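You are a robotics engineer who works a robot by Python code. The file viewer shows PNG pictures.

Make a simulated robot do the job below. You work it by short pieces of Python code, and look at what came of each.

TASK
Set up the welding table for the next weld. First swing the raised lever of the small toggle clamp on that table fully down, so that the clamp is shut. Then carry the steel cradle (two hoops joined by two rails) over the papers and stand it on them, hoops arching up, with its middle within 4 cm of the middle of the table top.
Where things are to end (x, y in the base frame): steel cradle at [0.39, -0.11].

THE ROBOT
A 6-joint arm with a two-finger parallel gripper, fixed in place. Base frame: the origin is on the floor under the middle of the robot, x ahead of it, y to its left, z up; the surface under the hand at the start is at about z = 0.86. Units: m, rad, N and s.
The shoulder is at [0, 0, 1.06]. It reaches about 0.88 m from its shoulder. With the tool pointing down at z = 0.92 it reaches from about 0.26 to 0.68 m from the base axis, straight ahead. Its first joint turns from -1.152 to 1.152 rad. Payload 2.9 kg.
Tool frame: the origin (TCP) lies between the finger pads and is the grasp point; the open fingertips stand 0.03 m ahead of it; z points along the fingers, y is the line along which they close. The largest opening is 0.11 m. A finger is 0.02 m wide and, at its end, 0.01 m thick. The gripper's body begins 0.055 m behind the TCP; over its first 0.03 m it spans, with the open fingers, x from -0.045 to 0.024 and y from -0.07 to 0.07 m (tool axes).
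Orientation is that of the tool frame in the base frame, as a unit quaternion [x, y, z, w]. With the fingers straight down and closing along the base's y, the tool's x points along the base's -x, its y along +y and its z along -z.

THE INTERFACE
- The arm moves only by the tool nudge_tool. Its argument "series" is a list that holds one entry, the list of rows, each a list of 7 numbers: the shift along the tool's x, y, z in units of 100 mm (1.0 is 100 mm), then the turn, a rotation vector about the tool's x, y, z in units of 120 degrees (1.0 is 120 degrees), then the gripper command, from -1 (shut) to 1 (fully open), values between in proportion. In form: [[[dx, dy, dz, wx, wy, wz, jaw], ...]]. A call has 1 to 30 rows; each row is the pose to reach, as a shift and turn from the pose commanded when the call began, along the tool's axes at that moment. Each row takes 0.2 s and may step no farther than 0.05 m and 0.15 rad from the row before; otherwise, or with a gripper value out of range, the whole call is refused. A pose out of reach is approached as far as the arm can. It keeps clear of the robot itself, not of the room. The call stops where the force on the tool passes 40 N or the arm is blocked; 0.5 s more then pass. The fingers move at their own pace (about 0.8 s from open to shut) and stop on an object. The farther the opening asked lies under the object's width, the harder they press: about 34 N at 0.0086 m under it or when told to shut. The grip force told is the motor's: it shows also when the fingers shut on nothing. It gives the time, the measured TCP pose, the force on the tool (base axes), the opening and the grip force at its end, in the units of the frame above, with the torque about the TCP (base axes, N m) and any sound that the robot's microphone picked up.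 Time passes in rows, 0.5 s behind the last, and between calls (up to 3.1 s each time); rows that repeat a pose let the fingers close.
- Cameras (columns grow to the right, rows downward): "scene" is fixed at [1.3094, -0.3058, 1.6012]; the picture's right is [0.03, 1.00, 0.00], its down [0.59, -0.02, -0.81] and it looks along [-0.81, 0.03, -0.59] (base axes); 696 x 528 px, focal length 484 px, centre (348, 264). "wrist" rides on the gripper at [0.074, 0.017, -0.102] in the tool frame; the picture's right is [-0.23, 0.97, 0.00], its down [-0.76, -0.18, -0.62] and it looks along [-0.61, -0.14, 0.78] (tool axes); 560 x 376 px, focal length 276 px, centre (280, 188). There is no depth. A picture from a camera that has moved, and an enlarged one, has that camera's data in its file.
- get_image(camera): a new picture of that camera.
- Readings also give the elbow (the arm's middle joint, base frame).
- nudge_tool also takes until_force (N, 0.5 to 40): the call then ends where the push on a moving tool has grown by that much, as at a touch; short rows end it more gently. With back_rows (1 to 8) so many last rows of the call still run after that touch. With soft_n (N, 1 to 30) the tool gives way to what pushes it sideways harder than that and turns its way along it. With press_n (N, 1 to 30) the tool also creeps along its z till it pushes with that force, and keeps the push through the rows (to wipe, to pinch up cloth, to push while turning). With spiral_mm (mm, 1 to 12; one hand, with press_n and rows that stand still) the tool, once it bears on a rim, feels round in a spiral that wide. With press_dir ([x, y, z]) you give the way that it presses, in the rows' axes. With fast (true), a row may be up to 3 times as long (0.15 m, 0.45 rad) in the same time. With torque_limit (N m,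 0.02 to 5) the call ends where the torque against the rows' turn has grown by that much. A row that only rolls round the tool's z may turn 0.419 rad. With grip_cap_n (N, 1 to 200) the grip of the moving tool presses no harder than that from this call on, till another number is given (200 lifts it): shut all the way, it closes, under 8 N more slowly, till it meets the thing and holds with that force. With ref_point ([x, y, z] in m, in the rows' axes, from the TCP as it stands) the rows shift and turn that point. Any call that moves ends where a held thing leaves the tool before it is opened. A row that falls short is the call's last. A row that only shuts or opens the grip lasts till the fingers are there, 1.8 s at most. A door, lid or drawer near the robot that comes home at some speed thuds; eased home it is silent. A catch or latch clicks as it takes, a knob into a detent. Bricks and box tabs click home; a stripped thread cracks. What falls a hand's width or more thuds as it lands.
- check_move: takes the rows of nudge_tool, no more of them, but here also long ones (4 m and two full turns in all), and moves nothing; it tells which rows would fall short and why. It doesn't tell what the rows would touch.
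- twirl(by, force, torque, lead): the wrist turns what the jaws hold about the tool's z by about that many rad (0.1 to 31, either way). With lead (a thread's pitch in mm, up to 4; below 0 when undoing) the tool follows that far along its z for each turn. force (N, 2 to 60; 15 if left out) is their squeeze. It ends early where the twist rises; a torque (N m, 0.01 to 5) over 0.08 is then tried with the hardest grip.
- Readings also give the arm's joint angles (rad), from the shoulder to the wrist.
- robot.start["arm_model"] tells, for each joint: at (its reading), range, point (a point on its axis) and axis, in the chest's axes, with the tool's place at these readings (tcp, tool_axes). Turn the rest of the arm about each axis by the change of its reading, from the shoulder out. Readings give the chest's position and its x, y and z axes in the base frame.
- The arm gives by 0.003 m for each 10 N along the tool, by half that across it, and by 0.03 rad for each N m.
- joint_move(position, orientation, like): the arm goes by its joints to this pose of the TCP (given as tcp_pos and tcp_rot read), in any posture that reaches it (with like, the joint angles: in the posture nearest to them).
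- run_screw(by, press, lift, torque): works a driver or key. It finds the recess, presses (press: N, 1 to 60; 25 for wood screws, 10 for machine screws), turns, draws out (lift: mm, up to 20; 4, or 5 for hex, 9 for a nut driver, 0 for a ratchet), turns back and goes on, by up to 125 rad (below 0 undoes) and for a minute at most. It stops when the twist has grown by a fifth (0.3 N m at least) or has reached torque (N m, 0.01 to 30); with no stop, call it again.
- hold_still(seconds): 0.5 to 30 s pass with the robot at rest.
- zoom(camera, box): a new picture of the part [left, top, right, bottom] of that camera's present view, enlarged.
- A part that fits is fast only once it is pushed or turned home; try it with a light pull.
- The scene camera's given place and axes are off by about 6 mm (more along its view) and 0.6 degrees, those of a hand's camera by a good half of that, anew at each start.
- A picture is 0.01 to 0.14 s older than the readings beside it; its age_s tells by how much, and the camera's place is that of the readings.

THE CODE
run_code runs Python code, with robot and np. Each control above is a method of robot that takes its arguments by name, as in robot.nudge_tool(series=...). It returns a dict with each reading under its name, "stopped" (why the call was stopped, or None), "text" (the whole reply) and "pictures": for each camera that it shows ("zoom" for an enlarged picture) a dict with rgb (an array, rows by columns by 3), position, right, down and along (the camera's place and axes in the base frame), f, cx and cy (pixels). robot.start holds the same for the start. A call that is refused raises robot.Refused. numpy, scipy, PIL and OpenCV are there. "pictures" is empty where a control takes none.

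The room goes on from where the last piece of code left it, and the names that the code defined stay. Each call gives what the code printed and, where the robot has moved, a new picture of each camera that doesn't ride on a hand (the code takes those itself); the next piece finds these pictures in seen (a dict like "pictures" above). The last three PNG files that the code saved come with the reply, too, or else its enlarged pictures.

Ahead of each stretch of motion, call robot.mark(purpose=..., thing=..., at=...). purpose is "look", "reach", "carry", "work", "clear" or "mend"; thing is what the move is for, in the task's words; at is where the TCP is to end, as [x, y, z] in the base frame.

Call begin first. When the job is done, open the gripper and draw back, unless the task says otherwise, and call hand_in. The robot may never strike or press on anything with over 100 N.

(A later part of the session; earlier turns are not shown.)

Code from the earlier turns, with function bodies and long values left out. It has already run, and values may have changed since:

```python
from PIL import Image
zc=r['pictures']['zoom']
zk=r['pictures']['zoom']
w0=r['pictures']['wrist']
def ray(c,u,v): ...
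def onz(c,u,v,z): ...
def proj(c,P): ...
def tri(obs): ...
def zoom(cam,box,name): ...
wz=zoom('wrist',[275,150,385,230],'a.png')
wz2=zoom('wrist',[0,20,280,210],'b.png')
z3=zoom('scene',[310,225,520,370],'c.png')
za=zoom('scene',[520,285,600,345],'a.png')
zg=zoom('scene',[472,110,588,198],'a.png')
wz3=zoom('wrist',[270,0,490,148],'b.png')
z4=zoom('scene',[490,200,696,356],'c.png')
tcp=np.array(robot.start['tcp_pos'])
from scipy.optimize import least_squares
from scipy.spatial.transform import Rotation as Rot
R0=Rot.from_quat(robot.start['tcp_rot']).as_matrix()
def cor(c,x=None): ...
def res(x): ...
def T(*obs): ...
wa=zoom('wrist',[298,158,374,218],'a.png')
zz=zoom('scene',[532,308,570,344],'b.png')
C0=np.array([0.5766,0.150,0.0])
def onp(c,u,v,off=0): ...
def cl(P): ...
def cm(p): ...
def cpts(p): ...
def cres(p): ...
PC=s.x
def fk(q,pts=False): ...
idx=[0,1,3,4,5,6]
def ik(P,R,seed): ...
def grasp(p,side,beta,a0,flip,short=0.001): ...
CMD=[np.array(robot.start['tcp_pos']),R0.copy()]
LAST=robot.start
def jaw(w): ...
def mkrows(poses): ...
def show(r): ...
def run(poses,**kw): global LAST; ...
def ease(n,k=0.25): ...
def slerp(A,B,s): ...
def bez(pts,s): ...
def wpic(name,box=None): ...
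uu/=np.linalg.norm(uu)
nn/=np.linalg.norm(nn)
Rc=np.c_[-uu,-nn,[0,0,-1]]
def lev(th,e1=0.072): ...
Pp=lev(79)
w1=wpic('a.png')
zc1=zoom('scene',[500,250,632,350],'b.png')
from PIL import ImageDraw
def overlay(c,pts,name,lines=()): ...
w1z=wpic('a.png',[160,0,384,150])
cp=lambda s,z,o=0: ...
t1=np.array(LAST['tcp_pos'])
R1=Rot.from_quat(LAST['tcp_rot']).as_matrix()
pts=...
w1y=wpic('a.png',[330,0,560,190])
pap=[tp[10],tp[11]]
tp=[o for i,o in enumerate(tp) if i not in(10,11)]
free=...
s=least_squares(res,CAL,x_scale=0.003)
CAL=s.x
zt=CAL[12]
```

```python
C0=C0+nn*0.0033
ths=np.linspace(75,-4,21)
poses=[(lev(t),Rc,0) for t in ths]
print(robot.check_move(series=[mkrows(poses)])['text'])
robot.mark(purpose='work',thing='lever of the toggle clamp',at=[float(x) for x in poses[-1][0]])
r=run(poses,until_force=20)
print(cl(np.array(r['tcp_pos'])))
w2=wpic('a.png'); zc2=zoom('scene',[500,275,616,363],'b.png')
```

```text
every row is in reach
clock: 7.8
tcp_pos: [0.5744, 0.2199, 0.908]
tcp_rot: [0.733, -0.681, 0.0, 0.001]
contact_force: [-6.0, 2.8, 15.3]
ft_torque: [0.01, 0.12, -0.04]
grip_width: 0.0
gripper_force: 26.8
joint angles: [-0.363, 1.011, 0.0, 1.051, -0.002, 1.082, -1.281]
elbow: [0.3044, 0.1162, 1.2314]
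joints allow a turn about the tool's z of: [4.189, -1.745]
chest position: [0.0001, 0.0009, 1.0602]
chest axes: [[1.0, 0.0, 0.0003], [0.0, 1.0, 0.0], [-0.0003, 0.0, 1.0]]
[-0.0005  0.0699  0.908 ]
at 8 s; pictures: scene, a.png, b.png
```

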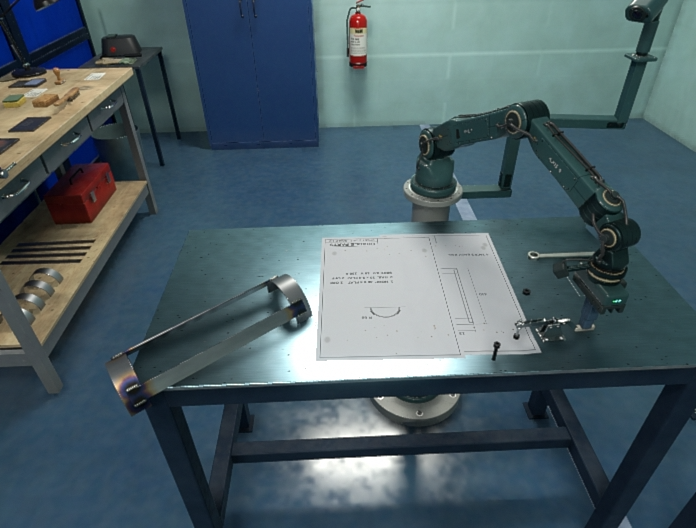

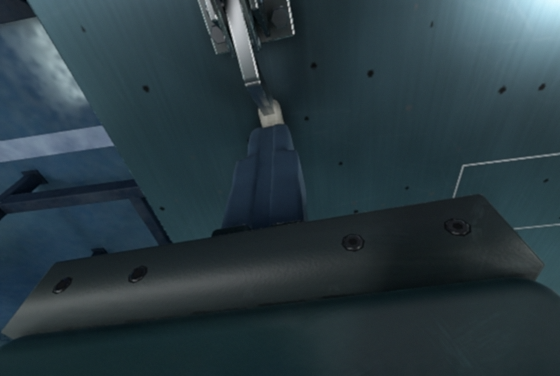

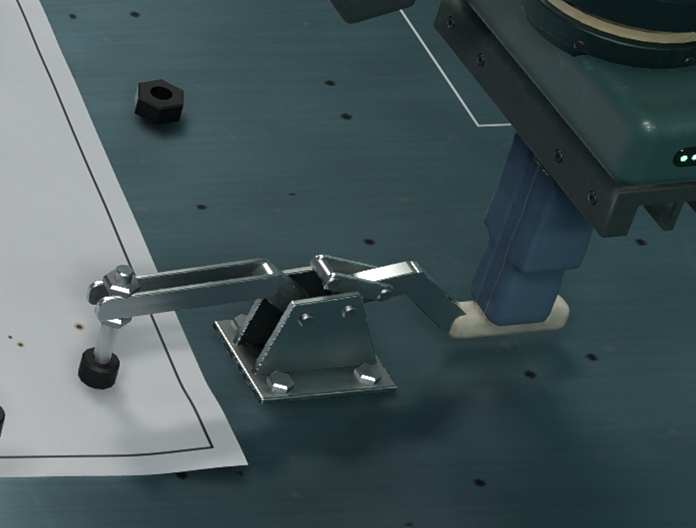

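```python
print('handle',onp(zc2,452,320),onp(zc2,567,311),'bottom edge',onp(zc2,462,338),onp(zc2,558,329))
print('pad top',onp(zc2,101,358),'pad bottom front',onp(zc2,97,388,0.007),'spindle top',onp(zc2,125,270))
print('bar top edge',onp(zc2,108,298,0.005),onp(zc2,272,278,0.005))
print('piv',onp(zc2,307,320,0.009),onp(zc2,350,312,0.009),'link',onp(zc2,385,294,0.007),onp(zc2,328,280,0.007))
print('open: handle',onp(za,497,208),onp(za,588,88),'link',onp(zz,481,186,.007))
zq=zoom('scene',[505,305,565,350],'a.png')
zq2=zoom('scene',[550,305,610,350],'b.png')
```

```text
handle [0.0524 0.8701] [0.0958 0.8693] bottom edge [0.0588 0.8605] [0.0951 0.8605]
pad top [-0.077   0.8671] pad bottom front [-0.0798  0.8596] spindle top [-0.077   0.9093]
bar top edge [-0.0835  0.9016] [-0.0251  0.9042]
piv [-0.0099  0.8861] [0.0053 0.8882] link [0.0177 0.8934] [-0.0054  0.9028]
open: handle [0.0401 0.9278] [0.0523 0.9637] link [0.0059 0.9042]
at 8 s; pictures: a.png, b.png
```

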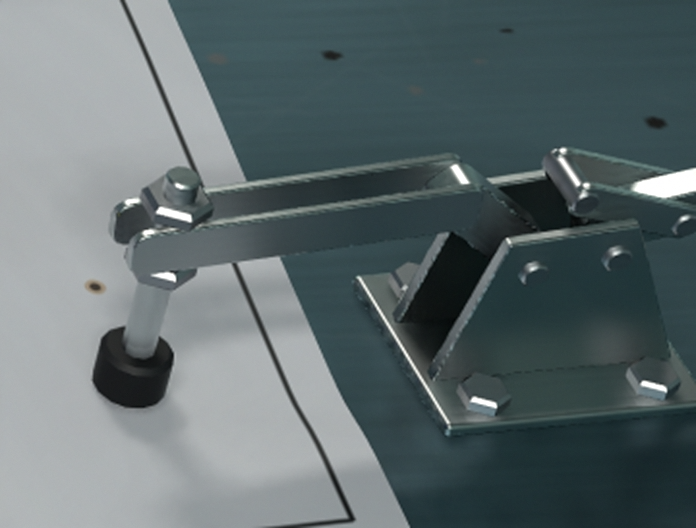

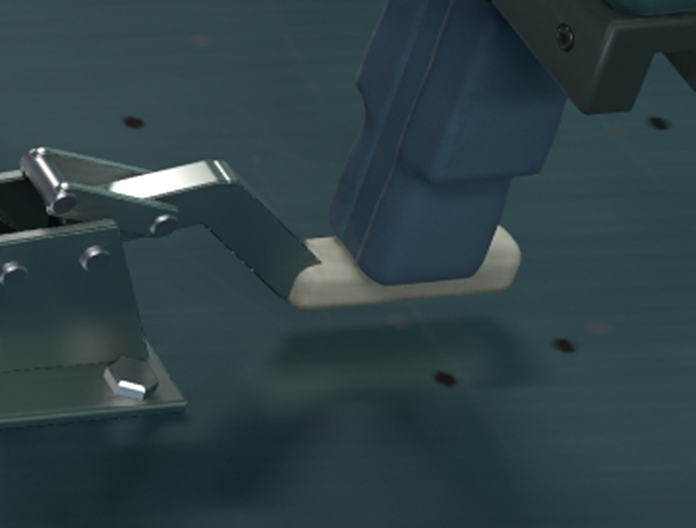

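```python
s=least_squares(cres,PC,x_scale=0.01); PC=s.x; print(PC,np.degrees(PC[[3,4,5,8]]),np.round(s.fun,1))
p=CMD[0].copy(); Pl=p+[-0.005,-0.01,0.10]
poses=[(bez([p,p+[0,0,0.06],Pl],s),Rc,0 if s<0.3 else 0.034) for s in ease(5,0.4)]
robot.mark(purpose='clear',thing='lever of the toggle clamp',at=[float(x) for x in Pl])
r=run(poses)
zc3=zoom('scene',[500,275,616,363],'b.png')
Pg,Rg=grasp(PC,1,np.radians(37),0.006,1)
Ppre=Pg-0.08*Rg[:,2]
poses=[(bez([Pl,[0.56,-0.05,1.07],Ppre-0.12*Rg[:,2],Ppre],s),slerp(Rc,Rg,s),0.034) for s in ease(22)]
print(Pg,Ppre,robot.check_move(series=[mkrows(poses+[(Pg,Rg,0.02)])])['text'])
q=np.array(r['joint angles']);pp=Pl
for P,M,w in poses+[(Pg,Rg,0)]:
    q,e=ik(P,M,q); print(P,round(np.linalg.norm(P-pp),3),np.round(q[idx],2),round(e,4)); pp=P
```

```text
[ 0.554  -0.5701  0.8451  2.164  -0.0762  0.0127  0.4124  0.0674  1.029
 -0.      0.0122] [123.9877  -4.3641   0.7293  58.9555] [-0.2  0.4 -0.3  0.3 -0.4 -0.7 -1.1 -0.   0.3 -0.3  0.9  0.6 -0.2 -0.9
  0.8  0.6 -0.4 -1.   0.8  1.  -0.1  0.3 -0.2 -0.2 -0.4  0.5  1.2]
clock: 9.3
tcp_pos: [0.5713, 0.2067, 1.0009]
tcp_rot: [0.733, -0.68, 0.0, 0.001]
contact_force: [-0.2, -0.4, 0.5]
ft_torque: [-0.02, 0.01, -0.04]
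grip_width: 0.034
gripper_force: 0.0
joint angles: [-0.346, 0.88, 0.0, 1.007, -0.003, 1.257, -1.295]
elbow: [0.2839, 0.0997, 1.269]
joints allow a turn about the tool's z of: [4.189, -1.745]
chest position: [0.0004, 0.0009, 1.0602]
chest axes: [[1.0, 0.0, 0.0], [0.0, 1.0, 0.0], [0.0, 0.0, 1.0]]
[ 0.5899 -0.5311  0.8949] [ 0.5387 -0.5128  0.9535] every row is in reach
[0.5701 0.2053 1.0013] 0.001 [-0.35  0.87  1.02  0.    1.25 -1.3 ] 0.0
[0.5697 0.1969 1.0035] 0.009 [-0.34  0.86  1.05  0.02  1.23 -1.33] 0.0
[0.5686 0.1761 1.0086] 0.021 [-0.31  0.82  1.11  0.06  1.2  -1.4 ] 0.0
[0.566  0.1407 1.0159] 0.036 [-0.27  0.76  1.2   0.1   1.14 -1.49] 0.0
[0.5617 0.0926 1.024 ] 0.049 [-0.2   0.69  1.3   0.13  1.07 -1.6 ] 0.0
[0.5559 0.0383 1.0308] 0.055 [-0.11  0.63  1.4   0.15  0.99 -1.72] 0.0
[ 0.5492 -0.0176  1.0356] 0.056 [-0.02  0.58  1.48  0.15  0.91 -1.83] 0.0
[ 0.5421 -0.0741  1.0385] 0.057 [ 0.09  0.54  1.53  0.13  0.84 -1.94] 0.0
[ 0.535  -0.1304  1.0395] 0.057 [ 0.2   0.53  1.56  0.09  0.77 -2.04] 0.0
[ 0.528  -0.1857  1.0387] 0.056 [ 0.32  0.53  1.57  0.05  0.71 -2.14] 0.0
[ 0.5217 -0.2393  1.0361] 0.054 [ 0.43  0.55  1.56 -0.    0.66 -2.23] 0.0
[ 0.5164 -0.2904  1.0318] 0.052 [ 0.53  0.59  1.52 -0.06  0.62 -2.31] 0.0
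[ 0.5124 -0.3382  1.0258] 0.048 [ 0.63  0.63  1.47 -0.12  0.58 -2.38] 0.0
[ 0.51   -0.3818  1.0182] 0.044 [ 0.71  0.69  1.4  -0.18  0.55 -2.43] 0.0
[ 0.5096 -0.4206  1.009 ] 0.04 [ 0.77  0.76  1.32 -0.23  0.53 -2.48] 0.0
[ 0.5116 -0.4538  0.9983] 0.035 [ 0.82  0.83  1.23 -0.28  0.5  -2.51] 0.0
[ 0.5163 -0.4804  0.9861] 0.03 [ 0.86  0.9   1.15 -0.33  0.48 -2.53] 0.0
[ 0.5233 -0.4985  0.9737] 0.023 [ 0.88  0.97  1.08 -0.36  0.45 -2.55] 0.0
[ 0.5306 -0.5079  0.9634] 0.016 [ 0.89  1.01  1.03 -0.38  0.42 -2.56] 0.0
[ 0.5359 -0.5116  0.9567] 0.009 [ 0.89  1.04  1.   -0.39  0.41 -2.57] 0.0
[ 0.5383 -0.5127  0.954 ] 0.004 [ 0.89  1.05  0.99 -0.39  0.4  -2.57] 0.0
[ 0.5387 -0.5128  0.9535] 0.001 [ 0.89  1.05  0.99 -0.39  0.4  -2.57] 0.0
[ 0.5899 -0.5311  0.8949] 0.08 [ 0.85  1.37  0.5  -0.4   0.56 -2.47] 0.0
at 9 s; pictures: scene, b.png
```

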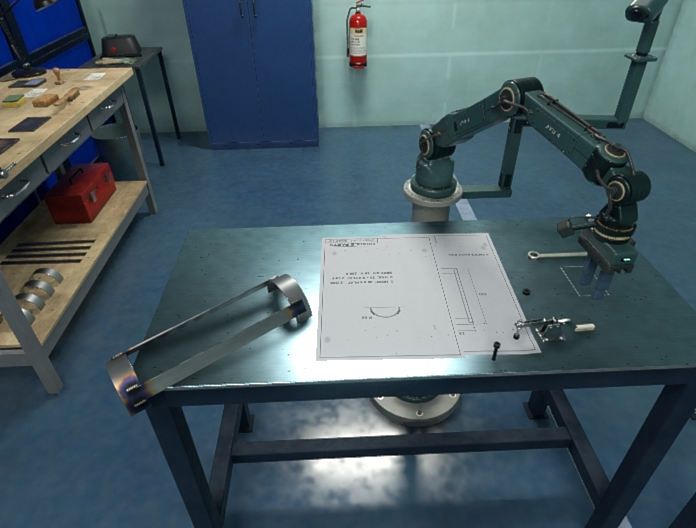

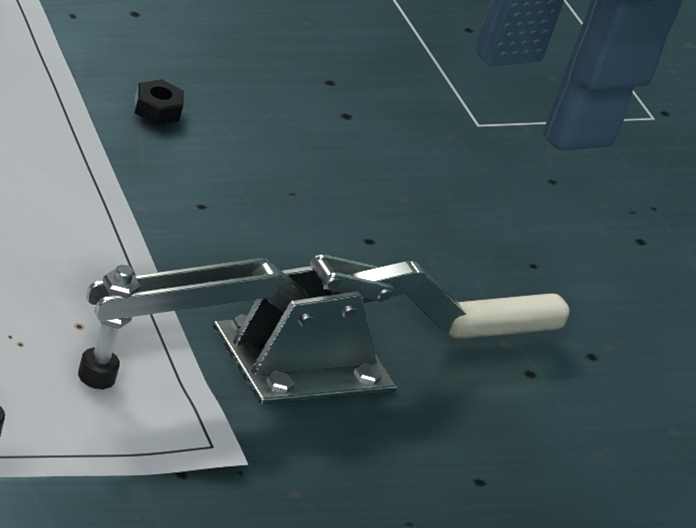

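```python
def cloud(p):
    f,rail,_=cpts(p); L,Ro=p[6:8]; P=[]
    for a in np.linspace(-L/2+.012,L/2-.012,100):
        for sd in(1,-1):
            for up in np.linspace(-1,1,7):
                for o in(0,1): P.append(rail(a,sd,up,o))
    for a in np.r_[np.linspace(L/2-.04,L/2,9),-np.linspace(L/2-.04,L/2,9)]:
        for t in np.linspace(0,np.pi,40): P.append(f(a,Ro*np.cos(t),Ro*np.sin(t)))
    return np.array(P)
def boxes(w):
    h=w/2
    return dict(f1=([-.01,h,0],[.01,h+.01,.03]),f2=([-.01,-h-.01,0],[.01,-h,.03]),g1=([-.011,h,-.055],[.011,h+.016,0.005]),g2=([-.011,-h-.016,-.055],[.011,-h,0.005]),
      body=([-.045,-.07,-.11],[.024,.07,-.055]),wr=([-.045,-.045,-.25],[.045,.045,-.11]),cam=([.055,-.01,-.135],[.105,.045,-.085]))
def clear(P,M,w,cl_):
    Q=(cl_-P)@M; out={}; zmin=9
    for k,(lo,hi) in boxes(w).items():
        out[k]=np.linalg.norm(np.maximum(0,np.maximum(np.array(lo)-Q,Q-np.array(hi))),axis=1).min()
        zmin=min(zmin,P[2]+np.minimum(M[2]*lo,M[2]*hi).sum())
    return {k:round(float(v),4) for k,v in out.items()},round(float(zmin-zt),4)
CL=cloud(PC)
poses=[(bez([Pl,[0.56,-0.05,1.07],Ppre-0.12*Rg[:,2],Ppre],s),slerp(Rc,Rg,s),0.034) for s in ease(25,0.2)]
mc=min(min(clear(*x,CL)[0].values()) for x in poses); print(mc, max(np.linalg.norm(a[0]-b[0]) for a,b in zip(poses,poses[1:])))
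print(clear(Pg,Rg,0.016,CL),clear(Pg,Rg,0.004,CL))
assert mc>0.025
robot.mark(purpose='reach',thing='steel cradle',at=[float(x) for x in Pg])
r=run(poses)
w3=wpic('a.png'); zk2=zoom('scene',[90,230,330,412],'b.png')
```

```text
0.0332 0.0470524445677354
({'f1': 0.0063, 'f2': 0.0063, 'g1': 0.0063, 'g2': 0.0063, 'body': 0.0173, 'wr': 0.0436, 'cam': 0.0647}, 0.0016) ({'f1': 0.0003, 'f2': 0.0003, 'g1': 0.0003, 'g2': 0.0003, 'body': 0.0173, 'wr': 0.0436, 'cam': 0.0647}, 0.0046)
clock: 14.6
tcp_pos: [0.5394, -0.512, 0.9528]
tcp_rot: [0.775, -0.517, 0.354, -0.086]
contact_force: [0.1, -0.4, 0.1]
ft_torque: [0.03, 0.0, -0.02]
grip_width: 0.034
gripper_force: 0.0
joint angles: [0.885, 1.056, 0.0, 0.993, -0.384, 0.394, -2.569]
elbow: [0.2131, -0.2581, 1.2183]
joints allow a turn about the tool's z of: [5.585, -0.349]
chest position: [0.0004, 0.0009, 1.0602]
chest axes: [[1.0, 0.0, 0.0], [0.0, 1.0, 0.0], [0.0, 0.0, 1.0]]
at 15 s; pictures: scene, a.png, b.png
```

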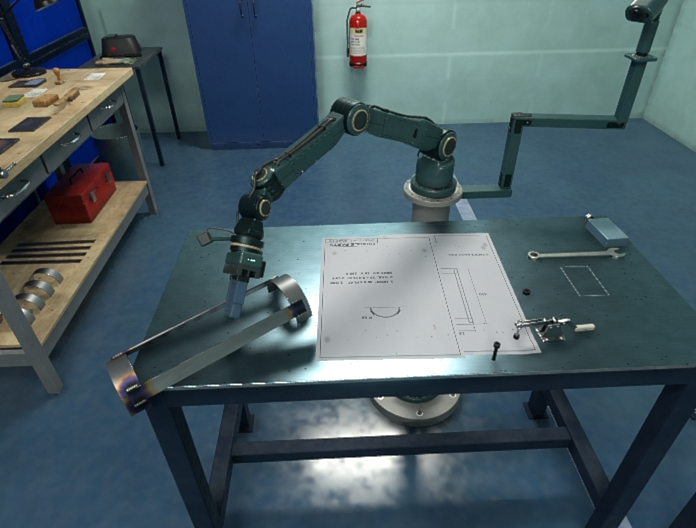

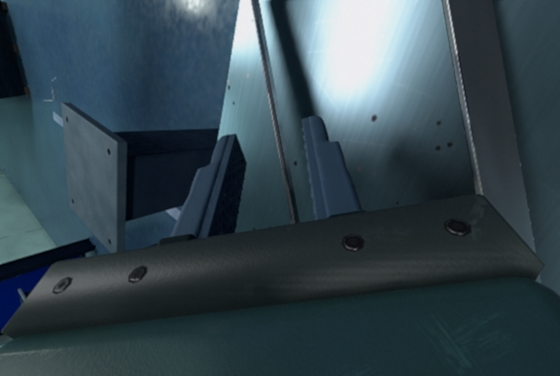

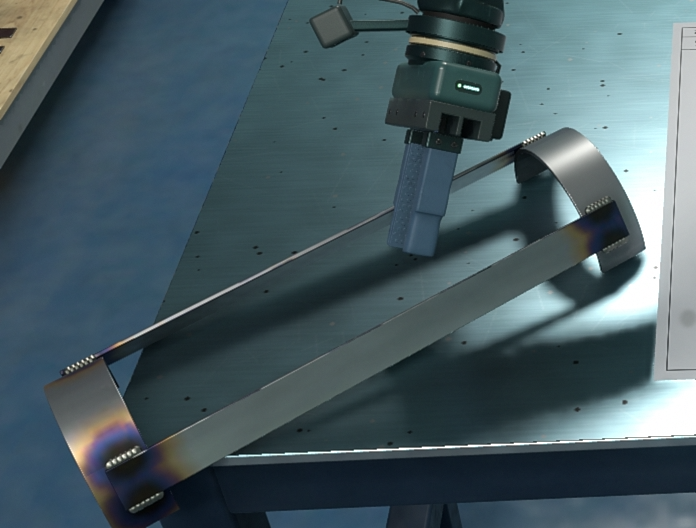

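```python
w3z=wpic('c.png',[200,0,540,228])
t3=np.array(LAST['tcp_pos']);R3=Rot.from_quat(LAST['tcp_rot']).as_matrix()
print(w3['position'],w3z['position'],t3+R3@[0.074,0.017,-0.102],t3-Ppre,Rot.from_matrix(R3@Rg.T).as_rotvec())
def raillines(p,a0=-.19,a1=.19):
    f,rail,_=cpts(p); return [[rail(a0,sd,up,o),rail(a1,sd,up,o)] for sd in(1,-1) for up in(1,-1) for o in (0,1)]
tips=[t3+R3@[x,y,0.03] for x in(-.01,.01) for y in(-.017,.017,-.027,.027)]
overlay(w3z,tips,'a.png',raillines(PC))
zk3=zoom('scene',[180,280,296,368],'b.png'); overlay(zk3,tips,'b.png',raillines(PC))
```

```text
[ 0.4777 -0.5606  1.0508] [ 0.4777 -0.5606  1.0508] [ 0.4778 -0.5597  1.0533] [ 0.0007  0.0008 -0.0007] [-0.0035  0.0036 -0.002 ]
at 15 s; pictures: c.png, a.png, b.png
```

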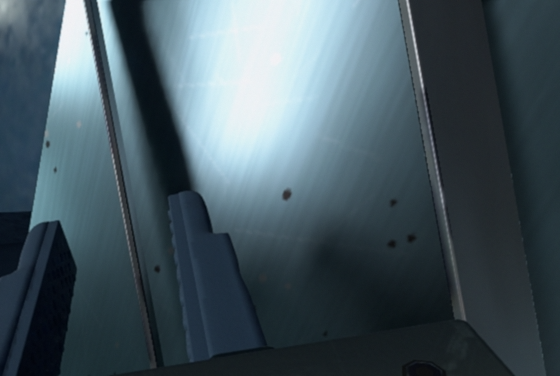

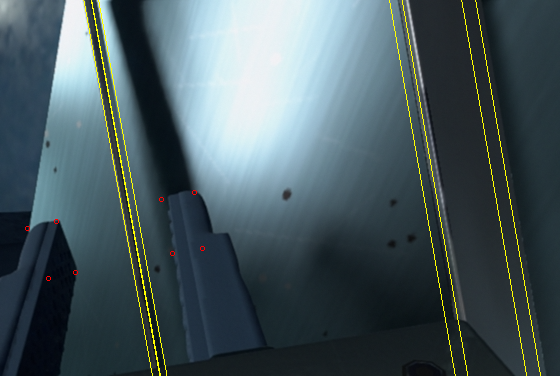

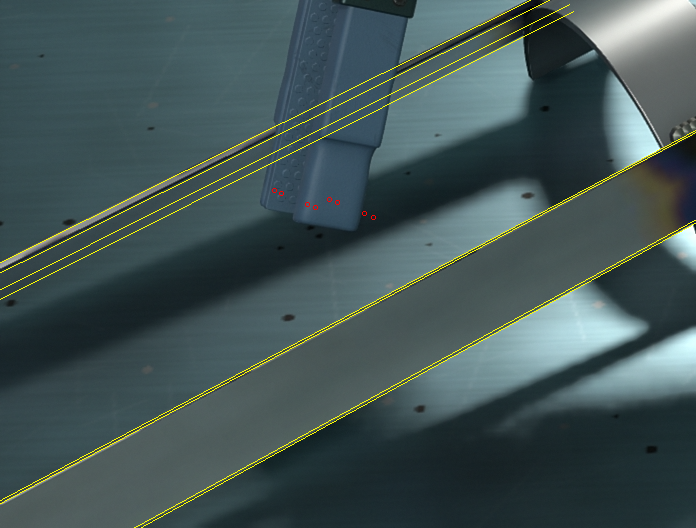

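```python
def camR(c): return Rot.from_matrix(np.c_[c['right'],c['down'],c['along']]).as_matrix()
Mr=R0.T@camR(w0); Mt=R0.T@(w0['position']-tcp)
def toolof(c):
    R=camR(c)@Mr.T; return c['position']-R@Mt,R
print(robot.start['tcp_rot'],Mt)
for c,(P,M) in ((w1,(Pp,Rc)),(w3,(Ppre,Rg))):
    t,R=toolof(c); print(t,t-P,Rot.from_matrix(R@M.T).as_rotvec())
print(fk(np.array(LAST['joint angles']))[0])
t3s,R3s=toolof(w3)
for x in(-.01,.01):
    for y in(-.027,-.017,.017): print(x,y,proj(cor(zk3),t3s+R3s@[x,y,.03]).round())
sp=[(287,194),(393,203),(392,244),(411,238),(157,269),(325,333),(47,144),(55,169),(79,125),(87,33)]
for u,v in sp: print((u,v),proj(cor(zk3),onz(cor(w3z),u,v,zt)).round())
Image.fromarray(zk3['rgb']).save('a.png')
zf=zoom('scene',[215,290,255,322],'b.png'); print(zf['rgb'].shape)
```

```text
[0.0, 1.0, 0.0, 0.001] [ 0.0737  0.0175 -0.1017]
[0.5781 0.1732 0.9862] [ 0.0031  0.0022 -0.0002] [-0.002   0.0014 -0.0006]
[ 0.5399 -0.5127  0.9511] [ 0.0012  0.0001 -0.0024] [-0.0018  0.0014 -0.0024]
[ 0.539  -0.5131  0.9518]
-0.01 -0.027 [371. 222.]
-0.01 -0.017 [363. 219.]
-0.01 0.017 [336. 208.]
0.01 -0.027 [314. 212.]
0.01 -0.017 [306. 209.]
0.01 0.017 [280. 198.]
(287, 194) [300. 309.]
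(393, 203) [293. 240.]
(392, 244) [331. 228.]
(411, 238) [322. 220.]
(157, 269) [432. 400.]
(325, 333) [440. 237.]
(47, 144) [281. 608.]
(55, 169) [320. 584.]
(79, 125) [245. 560.]
(87, 33) [113. 579.]
(528, 696, 3)
at 15 s; pictures: a.png, b.png
```

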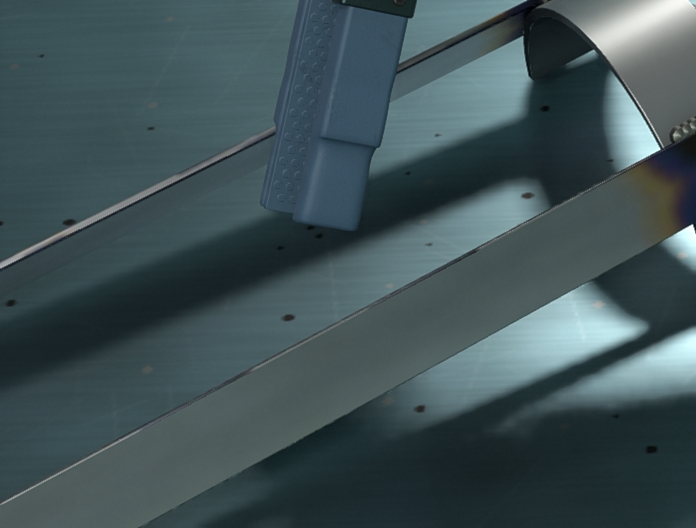

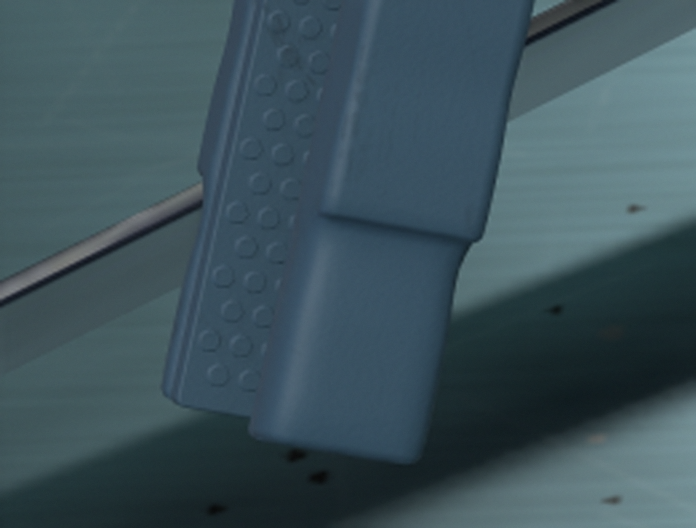

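```python
for c in (w0,wz,wz2,wz3,wa): c['view']=0
for c in (w1,w1z,w1y): c['view']=1
for c in (w3,w3z): c['view']=2
Mt=np.array([0.074,0.017,-0.102])
views=[w0,w1,w3]; reads=[tcp,t1,t3]
def cor(c,x=None):
    x=CAL if x is None else x
    d=dict(c)
    if 'Rt' in c:
        t=c['Rt']@x[6:9]; w=c['Rt']@x[9:12]
        if 'view' in c:
            k=13+6*c['view']; t=t+x[k:k+3]+np.cross(x[k+3:k+6],c['Rt']@Mt); w=w+x[k+3:k+6]
    else: t=x[0:3]; w=x[3:6]
    M=Rot.from_rotvec(w).as_matrix()
    d['position']=np.array(c['position'])+t
    for k in('right','down','along'): d[k]=M@np.array(c[k])
    return d
def toolx(i,x):
    t,R=toolof(views[i]); k=13+6*i; return t+x[k:k+3],Rot.from_rotvec(x[k+3:k+6]).as_matrix()@R
tp+=[[(zk3,*a),(w3z,*b)] for a,b in [((289,318),(287,194)),((280,248),(393,203)),((319,236),(392,244)),((311,228),(411,238)),((420,409),(157,269)),((429,244),(325,333))]]
kn=[(zg,456,435,0,[.01,.055,.03]),(zg,473,459,0,[-.01,.055,.03]),(zg,171,467,0,[-.01,-.055,.03]),(wz3,277,260,0,[.01,.055,.03]),(wz2,338,254,0,[.01,-.055,.03]),(wz2,367,313,0,[-.01,-.055,.03]),
 (zc1,359,263,1,[.01,0,.03]),(w1z,284,313,1,[.01,0,.03]),
 (zf,179,403,2,[.01,.017,.03]),(zf,251,432,2,[.01,-.017,.03]),(zf,420,463,2,[-.01,-.019,.03]),(w3z,57,221,2,[.01,-.017,.03]),(w3z,77,268,2,[-.01,-.017,.03]),(w3z,167,196,2,[.01,.017,.03])]
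def res(x):
    r=[]
    for obs in tp:
        W=np.array([1/(0.0004 if 'Rt' in c else 0.0007)**2 for c,u,v in obs])
        P=np.average([onz(cor(c,x),u,v,x[12]) for c,u,v in obs],axis=0,weights=W)
        for c,u,v in obs: r+=list((proj(cor(c,x),P)-[u,v])/c['f']/(0.0012 if 'Rt' in c else 0.0004))
    for obs in free:
        P,e=tri([(cor(c,x),u,v) for c,u,v in obs])
        for c,u,v in obs: r+=list((proj(cor(c,x),P)-[u,v])/c['f']/(0.002 if 'Rt' in c else 0.0008))
    for c,u,v,i,p in kn:
        t,R=toolx(i,x); r+=list((proj(cor(c,x),t+R@p)-[u,v])/c['f']/(0.007 if 'Rt' in c else 0.001))
    for i in range(3):
        k=13+6*i; r+=list(x[k:k+3]/0.001)+list(x[k+3:k+6]/0.002)+list((toolx(i,x)[0]-reads[i])/0.0012)
    r+=list(x[0:3]/0.005)+list(x[3:6]/0.007)+list(x[6:9]/0.003)+list(x[9:12]/0.004)+[(x[12]-0.86)/0.005]
    return np.array(r)
s=least_squares(res,np.r_[CAL[:13],np.zeros(18)],x_scale=0.003); CAL=s.x; zt=CAL[12]; print(CAL, s.cost); print(np.round(s.fun[-68:],1))
print(np.sqrt(np.diag(np.linalg.inv(s.jac.T@s.jac))))
print('tool',toolx(2,CAL)[0]-Ppre)
def ld(c,u,v,A,B):
    a,b=proj(cor(c),A),proj(cor(c),B); d=(b-a)/np.linalg.norm(b-a); return d[0]*(v-a[1])-d[1]*(u-a[0])
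def cres2(p):
    f,rail,_=cpts(p); r=list(cres(p))
    for c,u,v,sd,up,o in [(w3z,399,0,-1,1,0),(w3z,454,318,-1,1,0),(w3z,484,0,-1,-1,1),(w3z,547,376,-1,-1,1),(w3z,86,0,1,1,1),(w3z,151,364,1,1,1),(w3z,101,0,1,-1,0),
        (zk3,0,502,1,1,0),(zk3,600,185,1,1,0),(zk3,140,527,1,-1,1),(zk3,560,298,1,-1,1),(zk3,0,261,-1,1,1),(zk3,450,39,-1,1,1),(zk3,420,87,-1,-1,0)]:
        r.append(ld(c,u,v,rail(-.1,sd,up,o),rail(.1,sd,up,o))/1.5)
    return np.array(r)
old=PC.copy()
s=least_squares(cres2,PC,x_scale=0.01); PC=s.x; print(PC,PC-old,np.degrees(PC[[3,4,5,8]]),np.round(s.fun,1))
overlay(w3z,[],'a.png',raillines(PC))
Pg2,Rg2=grasp(PC,1,np.radians(37),0.006,1); print(Pg2,Rg.T@(Pg2-Pg),Rot.from_matrix(Rg.T@Rg2).as_rotvec())
CL=cloud(PC); print(clear(Pg2,Rg2,0.016,CL),clear(Pg2,Rg2,0.004,CL), ik(Pg2,Rg2,q))
```

```text
[-0.0077 -0.0013 -0.0046 -0.0118  0.0002 -0.0109 -0.003   0.0032 -0.0002
 -0.0005  0.0023 -0.0005  0.8592  0.0004 -0.0001  0.     -0.0008  0.0009
 -0.001  -0.0012 -0.0005  0.0001  0.0004  0.0009  0.0003  0.0003  0.0001
  0.0009 -0.0004 -0.0002  0.0004] 30.179003453799854
[-1.1 -0.6  0.2 -0.3  1.1  0.1 -1.1  0.4  0.1 -0.5  0.7 -1.   0.2 -0.7
 -2.7  0.6  0.5  0.1  0.1  0.2 -1.2 -0.3  1.4 -0.6  0.9  0.7 -0.4  0.2
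  0.4 -0.1  0.  -0.4  0.5 -0.5  0.6  0.3 -0.2 -1.2 -0.5  0.1  0.2  0.4
  0.1 -0.1  0.9  0.4  0.3  0.1  0.9 -0.2 -0.1  0.2  0.4 -0.6 -1.1 -1.5
 -0.3 -0.9 -1.7  0.  -1.6 -1.   1.1 -0.1 -0.1  0.6 -0.1 -0.2]
[0.0016 0.0019 0.0016 0.001  0.0015 0.0016 0.0005 0.0005 0.0005 0.0018
 0.002  0.0019 0.0006 0.0006 0.0006 0.0006 0.0016 0.0017 0.0015 0.0006
 0.0006 0.0006 0.0018 0.0018 0.0015 0.0007 0.0007 0.0006 0.002  0.002
 0.0019]
tool [ 0.0013  0.0001 -0.0021]
[ 0.5499 -0.5662  0.8469  2.1591 -0.0766  0.0111  0.4102  0.067   1.0388
 -0.0006  0.0124] [-0.0041  0.0039  0.0018 -0.0048 -0.0004 -0.0016 -0.0022 -0.0004  0.0098
 -0.0005  0.0002] [123.7101  -4.3899   0.6357  59.5168] [ 0.1  0.3 -0.3  0.4 -0.3 -0.6 -1.5  0.1  0.3 -0.4  1.2  0.6  0.1 -0.7
  1.1  1.2 -0.4 -0.8  1.   1.4 -0.5 -0.1 -0.3 -0.9 -0.2  0.5  0.1 -0.3
 -0.5  0.1  0.6 -0.   0.4  0.1  0.6  1.9 -1.  -0.3 -0.   0.5 -1.3]
[ 0.586  -0.5274  0.8966] [-0.0033  0.0003 -0.0046] [-0.0089  0.002  -0.0012]
({'f1': 0.0063, 'f2': 0.0063, 'g1': 0.0063, 'g2': 0.0063, 'body': 0.0179, 'wr': 0.0445, 'cam': 0.0657}, 0.0017) ({'f1': 0.0003, 'f2': 0.0003, 'g1': 0.0003, 'g2': 0.0003, 'body': 0.0179, 'wr': 0.0445, 'cam': 0.0657}, 0.0047) (array([ 0.8417,  1.3246,  0.    ,  0.5902, -0.3725,  0.5146, -2.5001]), np.float64(1.1142962057461084e-08))
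at 15 s; pictures: a.png
```

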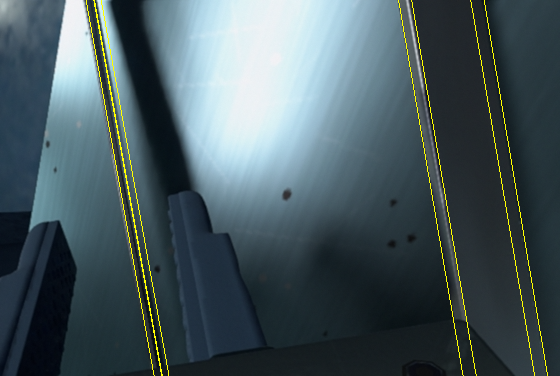

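```python
off=np.array([0.001,0.0003,-0.0016])
Pt=Pg2-off
poses=[(Ppre+(Pt-Ppre)*s,slerp(Rg,Rg2,min(1,2*s)),0.034+(0.015-0.034)*min(1,s/0.75)) for s in np.arange(1,13)/12]
robot.mark(purpose='reach',thing='steel cradle',at=[float(x) for x in Pg2])
r=run(poses,until_force=6)
print(Rg2.T@(np.array(r['tcp_pos'])-Pg2))
w4=wpic('a.png'); zk4=zoom('scene',[170,300,286,388],'b.png'); print(Rg2.T@(toolof(w4)[0]-Pg2))
```

```text
clock: 18.0
tcp_pos: [0.5867, -0.5269, 0.8981]
tcp_rot: [0.775, -0.517, 0.352, -0.086]
contact_force: [-0.4, -0.3, 1.7]
ft_torque: [-0.01, 0.02, 0.0]
grip_width: 0.0151
gripper_force: 0.1
joint angles: [0.843, 1.325, 0.0, 0.585, -0.38, 0.52, -2.496]
elbow: [0.2396, -0.2691, 1.1216]
joints allow a turn about the tool's z of: [5.411, -0.524]
chest position: [0.0004, 0.0009, 1.0602]
chest axes: [[1.0, 0.0, 0.0], [0.0, 1.0, 0.0], [0.0, 0.0, 1.0]]
[ 0.0005 -0.0015 -0.0008]
[-0.0003 -0.0014 -0.0013]
at 18 s; pictures: scene, a.png, b.png
```

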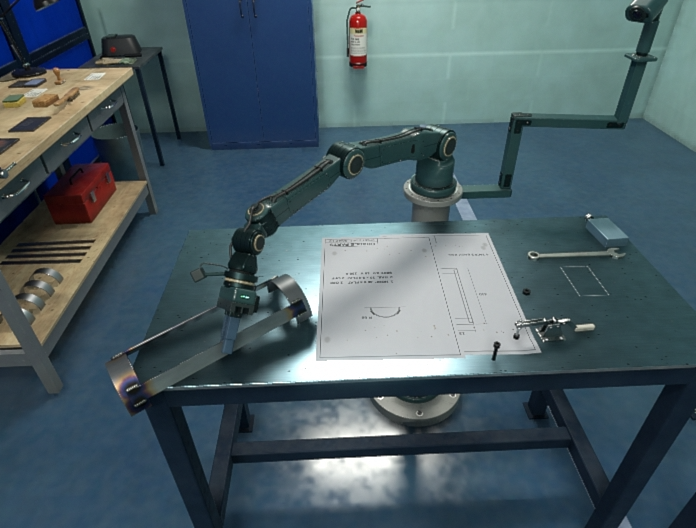

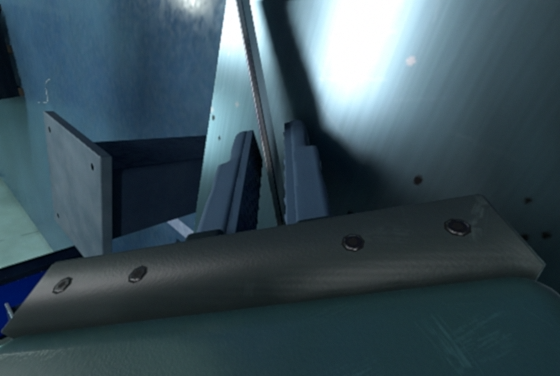

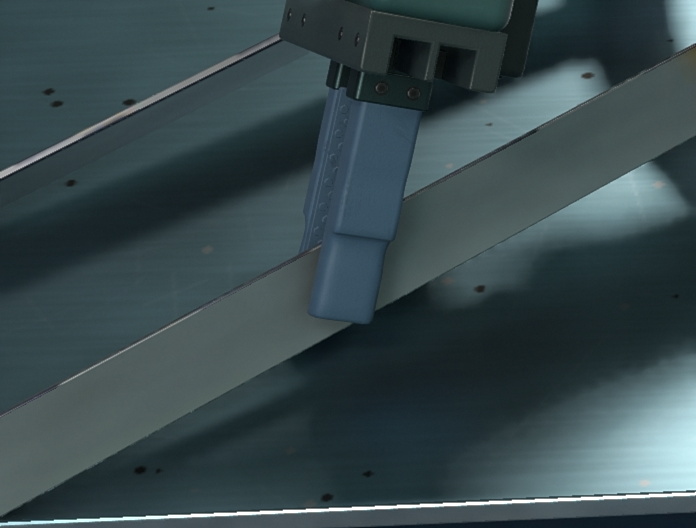

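```python
P=CMD[0].copy()
poses=[(P,Rg2,0),(P+Rg2@[0,0.0008,0.0008],Rg2,0),(P+Rg2@[0,0.0008,0.0008],Rg2,0),(P+Rg2@[0,0.0008,0.0008],Rg2,0)]
r=run(poses)
tg=np.array(r['tcp_pos']);Rgm=Rot.from_quat(r['tcp_rot']).as_matrix()
w5=wpic('a.png'); zk5=zoom('scene',[90,250,330,430],'b.png'); overlay(zk5,[],'b.png',raillines(PC))
```

```text
clock: 19.3
tcp_pos: [0.5868, -0.5267, 0.8981]
tcp_rot: [0.774, -0.517, 0.354, -0.09]
contact_force: [1.6, 1.3, 2.4]
mean force: [2.09, 1.52, 2.3]
ft_torque: [0.3, -0.21, -0.04]
grip_width: 0.0033
gripper_force: 34.3
joint angles: [0.845, 1.326, 0.0, 0.585, -0.386, 0.517, -2.491]
elbow: [0.24, -0.2717, 1.1194]
joints allow a turn about the tool's z of: [5.411, -0.524]
chest position: [0.0004, 0.001, 1.0602]
chest axes: [[1.0, 0.0, 0.0], [0.0, 1.0, -0.0001], [0.0, 0.0001, 1.0]]
at 19 s; pictures: scene, a.png, b.png
```

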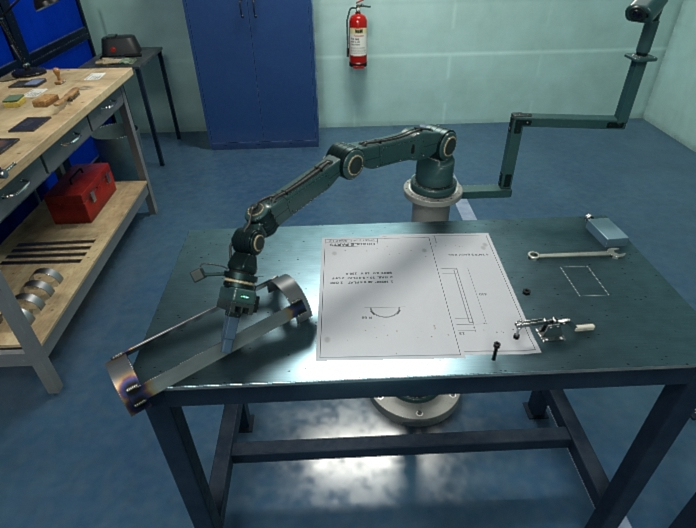

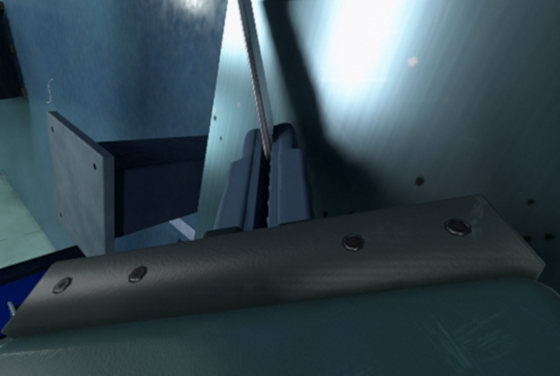

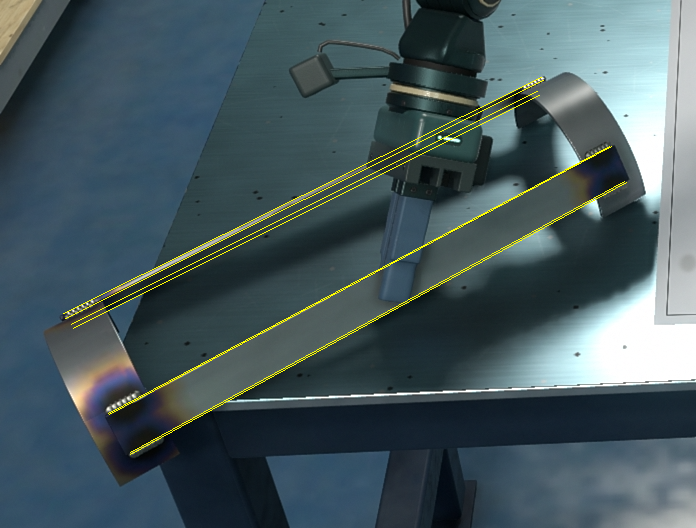

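```python
def cR(p): return Rot.from_euler('ZYX',p[3:6]).as_matrix()
relP=cR(PC).T@(CMD[0]-PC[:3]); relR=cR(PC).T@CMD[1]
def tool_for(p): R=cR(p); return p[:3]+R@relP,R@relR
pl=PC.copy(); pl[2]=zt+0.055; pl[4]=0; pl[5]=PC[5]+0.01
poses=[]
for s in ease(10,0.4):
    p=PC+(pl-PC)*s; p[3:6]=PC[3:6]+(pl-PC)[3:6]*s**2
    poses.append((*tool_for(p),0))
print(robot.check_move(series=[mkrows(poses)])['text'])
pe=PC.copy();pe[:6]=[0.389,-0.11,zt,np.radians(128),0,0]
print(tool_for(pe)[0],ik(*tool_for(pe),[0.06,0.56,0,2.49,0.18,-0.7,-2.09]))
robot.mark(purpose='carry',thing='steel cradle',at=[float(x) for x in tool_for(pe)[0]])
r=run(poses)
w6=wpic('a.png'); zk6=zoom('scene',[70,215,330,412],'b.png'); overlay(zk6,[],'b.png',raillines(pl))
```

```text
every row is in reach
[ 0.4183 -0.0668  0.909 ] (array([ 0.0182,  0.5683,  0.    ,  2.4801,  0.2758, -0.6771, -1.9842]), np.float64(4.059567108668243e-14))
clock: 21.8
tcp_pos: [0.5848, -0.5239, 0.9613]
tcp_rot: [0.772, -0.505, 0.381, -0.066]
contact_force: [-0.2, 0.0, -11.0]
ft_torque: [0.44, -0.37, 0.0]
grip_width: 0.0033
gripper_force: 34.3
joint angles: [0.831, 1.161, 0.0, 0.756, -0.332, 0.454, -2.545]
elbow: [0.2351, -0.2576, 1.1793]
joints allow a turn about the tool's z of: [5.411, -0.349]
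chest position: [0.0005, 0.0007, 1.0602]
chest axes: [[1.0, 0.0, -0.0002], [0.0, 1.0, 0.0002], [0.0002, -0.0002, 1.0]]
at 22 s; pictures: scene, a.png, b.png
```

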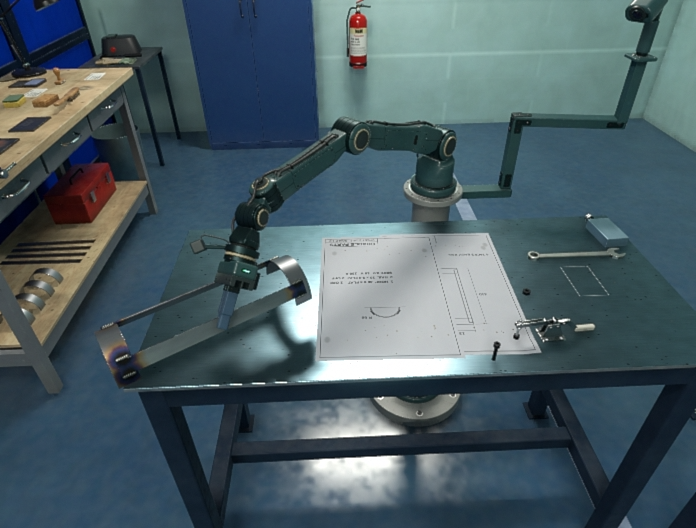

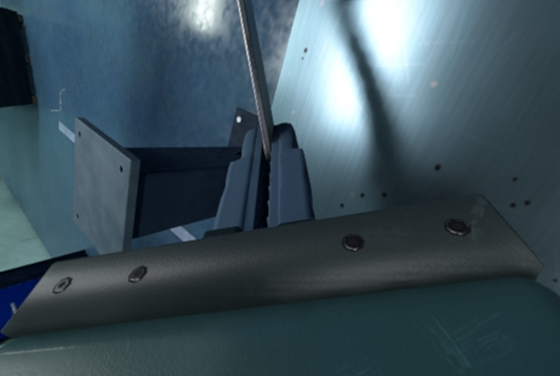

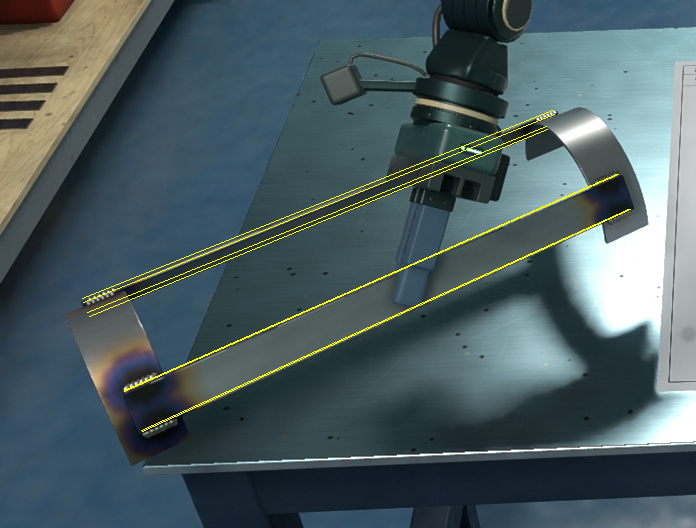

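```python
from scipy.optimize import brentq
qs,_=ik(*CMD,np.array(r['joint angles'])); print(qs)
def solve_yaw(pos,q4,seed,yaw0,roll=0.02):
    id2=[0,1,3,5,6]
    def rr(x):
        q=np.zeros(7);q[id2]=x[:5];q[4]=q4;p=pl.copy();p[:3]=pos;p[3]=x[5];p[5]=roll
        P,R=tool_for(p);a,M=fk(q);return np.r_[a-P,0.3*Rot.from_matrix(M@R.T).as_rotvec()]
    s=least_squares(rr,np.r_[seed[id2],yaw0]);q=np.zeros(7);q[id2]=s.x[:5];q[4]=q4;return q,s.x[5],np.linalg.norm(s.fun)
print('table',[onz(cor(zk),u,v,zt) for u,v in [(265,0),(125,338),(225,402),(690,382)]],[onz(cor(z4),u,v,zt) for u,v in [(0,66),(392,53),(696,378)]])
print('paper',[onz(cor(z3),u,v,zt) for u,v in [(40,66),(18,473),(515,465),(230,56),(591,51)]])
E=np.array([0.39,-0.11,zt+0.022])
ctrl=[pl[:3],pl[:3]+(E-pl[:3])*0.4+[0,0,0.02],E+[0.003,-0.01,0.04],E]
for q4e in (0.0,0.27):
  q=qs.copy();yaw=pl[3];print()
  for s in ease(20,0.3):
    pos=bez(ctrl,s); q,yaw,e=solve_yaw(pos,qs[4]+(q4e-qs[4])*s,q,yaw); print(pos,np.round(q[idx],2),round(np.degrees(yaw),1),round(e,5))
```

```text
[ 0.8346  1.1597  0.      0.7559 -0.3369  0.4502 -2.548 ]
table [array([ 0.2009, -0.7188,  0.8592]), array([ 0.6169, -0.7194,  0.8592]), array([ 0.6774, -0.6351,  0.8592]), array([ 0.6774, -0.3269,  0.8592])] [array([0.1019, 0.1543, 0.8592]), array([0.1021, 0.4998, 0.8592]), array([0.5256, 0.5006, 0.8592])]
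paper [array([ 0.1693, -0.3374,  0.8592]), array([ 0.624 , -0.3516,  0.8592]), array([ 0.6344, -0.0474,  0.8592]), array([ 0.1639, -0.1766,  0.8592]), array([0.1754, 0.1287, 0.8592])]

[ 0.5496 -0.5653  0.9143] [ 0.83  1.16  0.77 -0.34  0.44 -2.55] 123.7 0.0
[ 0.5475 -0.5594  0.9145] [ 0.83  1.13  0.82 -0.33  0.42 -2.56] 123.9 0.0
[ 0.5423 -0.5445  0.915 ] [ 0.82  1.07  0.94 -0.32  0.36 -2.58] 124.4 0.0
[ 0.5332 -0.5187  0.9158] [ 0.8   0.99  1.12 -0.31  0.27 -2.61] 124.9 0.0
[ 0.5207 -0.4829  0.9167] [ 0.78  0.89  1.32 -0.29  0.16 -2.63] 125.4 0.0
[ 0.5059 -0.4408  0.9174] [ 0.74  0.8   1.52 -0.26  0.06 -2.64] 125.9 0.0
[ 0.4907 -0.3975  0.9176] [ 0.7   0.71  1.7  -0.24 -0.04 -2.64] 126.5 0.0
[ 0.4756 -0.3547  0.9174] [ 0.65  0.64  1.85 -0.22 -0.13 -2.63] 127.3 0.0
[ 0.461  -0.313   0.9167] [ 0.59  0.58  1.99 -0.19 -0.21 -2.62] 128.3 0.0
[ 0.447  -0.2732  0.9153] [ 0.53  0.53  2.11 -0.17 -0.28 -2.6 ] 129.7 0.0
[ 0.434  -0.2361  0.9131] [ 0.46  0.48  2.22 -0.14 -0.35 -2.57] 131.3 0.0
[ 0.4222 -0.2024  0.9102] [ 0.4   0.45  2.3  -0.12 -0.41 -2.55] 133.0 0.0
[ 0.4118 -0.1728  0.9064] [ 0.33  0.43  2.38 -0.1  -0.46 -2.52] 134.9 0.0
[ 0.4031 -0.148   0.9017] [ 0.27  0.43  2.43 -0.07 -0.51 -2.49] 136.5 0.0
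[ 0.3965 -0.1291  0.8961] [ 0.22  0.43  2.47 -0.05 -0.56 -2.46] 137.8 0.0
[ 0.3926 -0.1176  0.8904] [ 0.18  0.44  2.49 -0.03 -0.59 -2.43] 138.5 0.0
[ 0.3907 -0.1123  0.8857] [ 0.16  0.46  2.5  -0.01 -0.62 -2.41] 138.6 0.0
[ 0.3902 -0.1105  0.8827] [ 0.15  0.47  2.51 -0.   -0.63 -2.4 ] 138.6 0.0
[ 0.39   -0.11    0.8814] [ 0.15  0.47  2.51 -0.   -0.64 -2.39] 138.5 0.0
[ 0.39   -0.11    0.8812] [ 0.15  0.47  2.51  0.   -0.64 -2.39] 138.5 0.0

[ 0.5496 -0.5653  0.9143] [ 0.83  1.16  0.77 -0.34  0.44 -2.55] 123.7 0.0
[ 0.5475 -0.5594  0.9145] [ 0.83  1.13  0.82 -0.33  0.42 -2.56] 123.7 0.0
[ 0.5423 -0.5445  0.915 ] [ 0.82  1.07  0.95 -0.31  0.35 -2.58] 123.8 0.0
[ 0.5332 -0.5187  0.9158] [ 0.8   0.99  1.12 -0.29  0.26 -2.59] 123.6 0.0
[ 0.5207 -0.4829  0.9167] [ 0.76  0.89  1.32 -0.25  0.15 -2.6 ] 123.1 0.0
[ 0.5059 -0.4408  0.9174] [ 0.72  0.8   1.52 -0.21  0.05 -2.59] 122.5 0.0
[ 0.4907 -0.3975  0.9176] [ 0.66  0.71  1.69 -0.16 -0.05 -2.56] 122.0 0.0
[ 0.4756 -0.3547  0.9174] [ 0.6   0.64  1.85 -0.12 -0.14 -2.52] 121.9 0.0
[ 0.461  -0.313   0.9167] [ 0.54  0.58  1.98 -0.08 -0.22 -2.48] 122.1 0.0
[ 0.447  -0.2732  0.9153] [ 0.47  0.53  2.1  -0.03 -0.29 -2.43] 122.8 0.0
[ 0.434  -0.2361  0.9131] [ 0.39  0.49  2.2   0.01 -0.35 -2.38] 123.9 0.0
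[ 0.4222 -0.2024  0.9102] [ 0.31  0.46  2.28  0.05 -0.4  -2.32] 125.2 0.0
[ 0.4118 -0.1728  0.9064] [ 0.23  0.44  2.35  0.1  -0.45 -2.26] 126.6 0.0
[ 0.4031 -0.148   0.9017] [ 0.16  0.44  2.4   0.14 -0.49 -2.2 ] 127.8 0.0
[ 0.3965 -0.1291  0.8961] [ 0.1   0.44  2.44  0.18 -0.52 -2.14] 128.7 0.0
[ 0.3926 -0.1176  0.8904] [ 0.05  0.46  2.46  0.22 -0.55 -2.09] 128.9 0.0
[ 0.3907 -0.1123  0.8857] [ 0.03  0.47  2.47  0.25 -0.56 -2.05] 128.7 0.0
[ 0.3902 -0.1105  0.8827] [ 0.02  0.49  2.47  0.26 -0.57 -2.03] 128.3 0.0
[ 0.39   -0.11    0.8814] [ 0.01  0.49  2.47  0.27 -0.58 -2.02] 128.2 0.0
[ 0.39   -0.11    0.8812] [ 0.01  0.49  2.47  0.27 -0.58 -2.02] 128.1 0.0
at 22 s; pictures: none, as the robot has not moved
```

```python
q=qs.copy();yaw=pl[3];poses=[]
for s in ease(24,0.3):
    pos=bez(ctrl,s); q,yaw,e=solve_yaw(pos,qs[4]+(0.27-qs[4])*s,q,yaw)
    p=pl.copy();p[:3]=pos;p[3]=yaw;p[5]=0.02; poses.append((*tool_for(p),0))
ph=p.copy(); pd_=ph.copy(); pd_[2]=zt-0.003
txt=robot.check_move(series=[mkrows(poses+[(*tool_for(pd_),0)])])['text']; print(txt)
assert 'every row' in txt
r=run(poses)
w7=wpic('a.png'); zk7=zoom('scene',[300,205,500,357],'c.png'); overlay(zk7,[],'b.png',raillines(ph))
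```

```text
every row is in reach
clock: 26.6
tcp_pos: [0.421, -0.0659, 0.9291]
tcp_rot: [0.791, -0.473, 0.379, -0.081]
contact_force: [-0.1, -0.1, -11.1]
ft_torque: [0.51, -0.35, -0.01]
grip_width: 0.0033
gripper_force: 34.4
joint angles: [0.01, 0.494, 0.0, 2.463, 0.267, -0.571, -2.021]
elbow: [0.1991, -0.001, 1.3715]
joints allow a turn about the tool's z of: [4.887, -0.873]
chest position: [0.0005, 0.0009, 1.0602]
chest axes: [[1.0, 0.0, -0.0001], [0.0, 1.0, 0.0], [0.0001, 0.0, 1.0]]
at 27 s; pictures: scene, a.png, c.png, b.png
```

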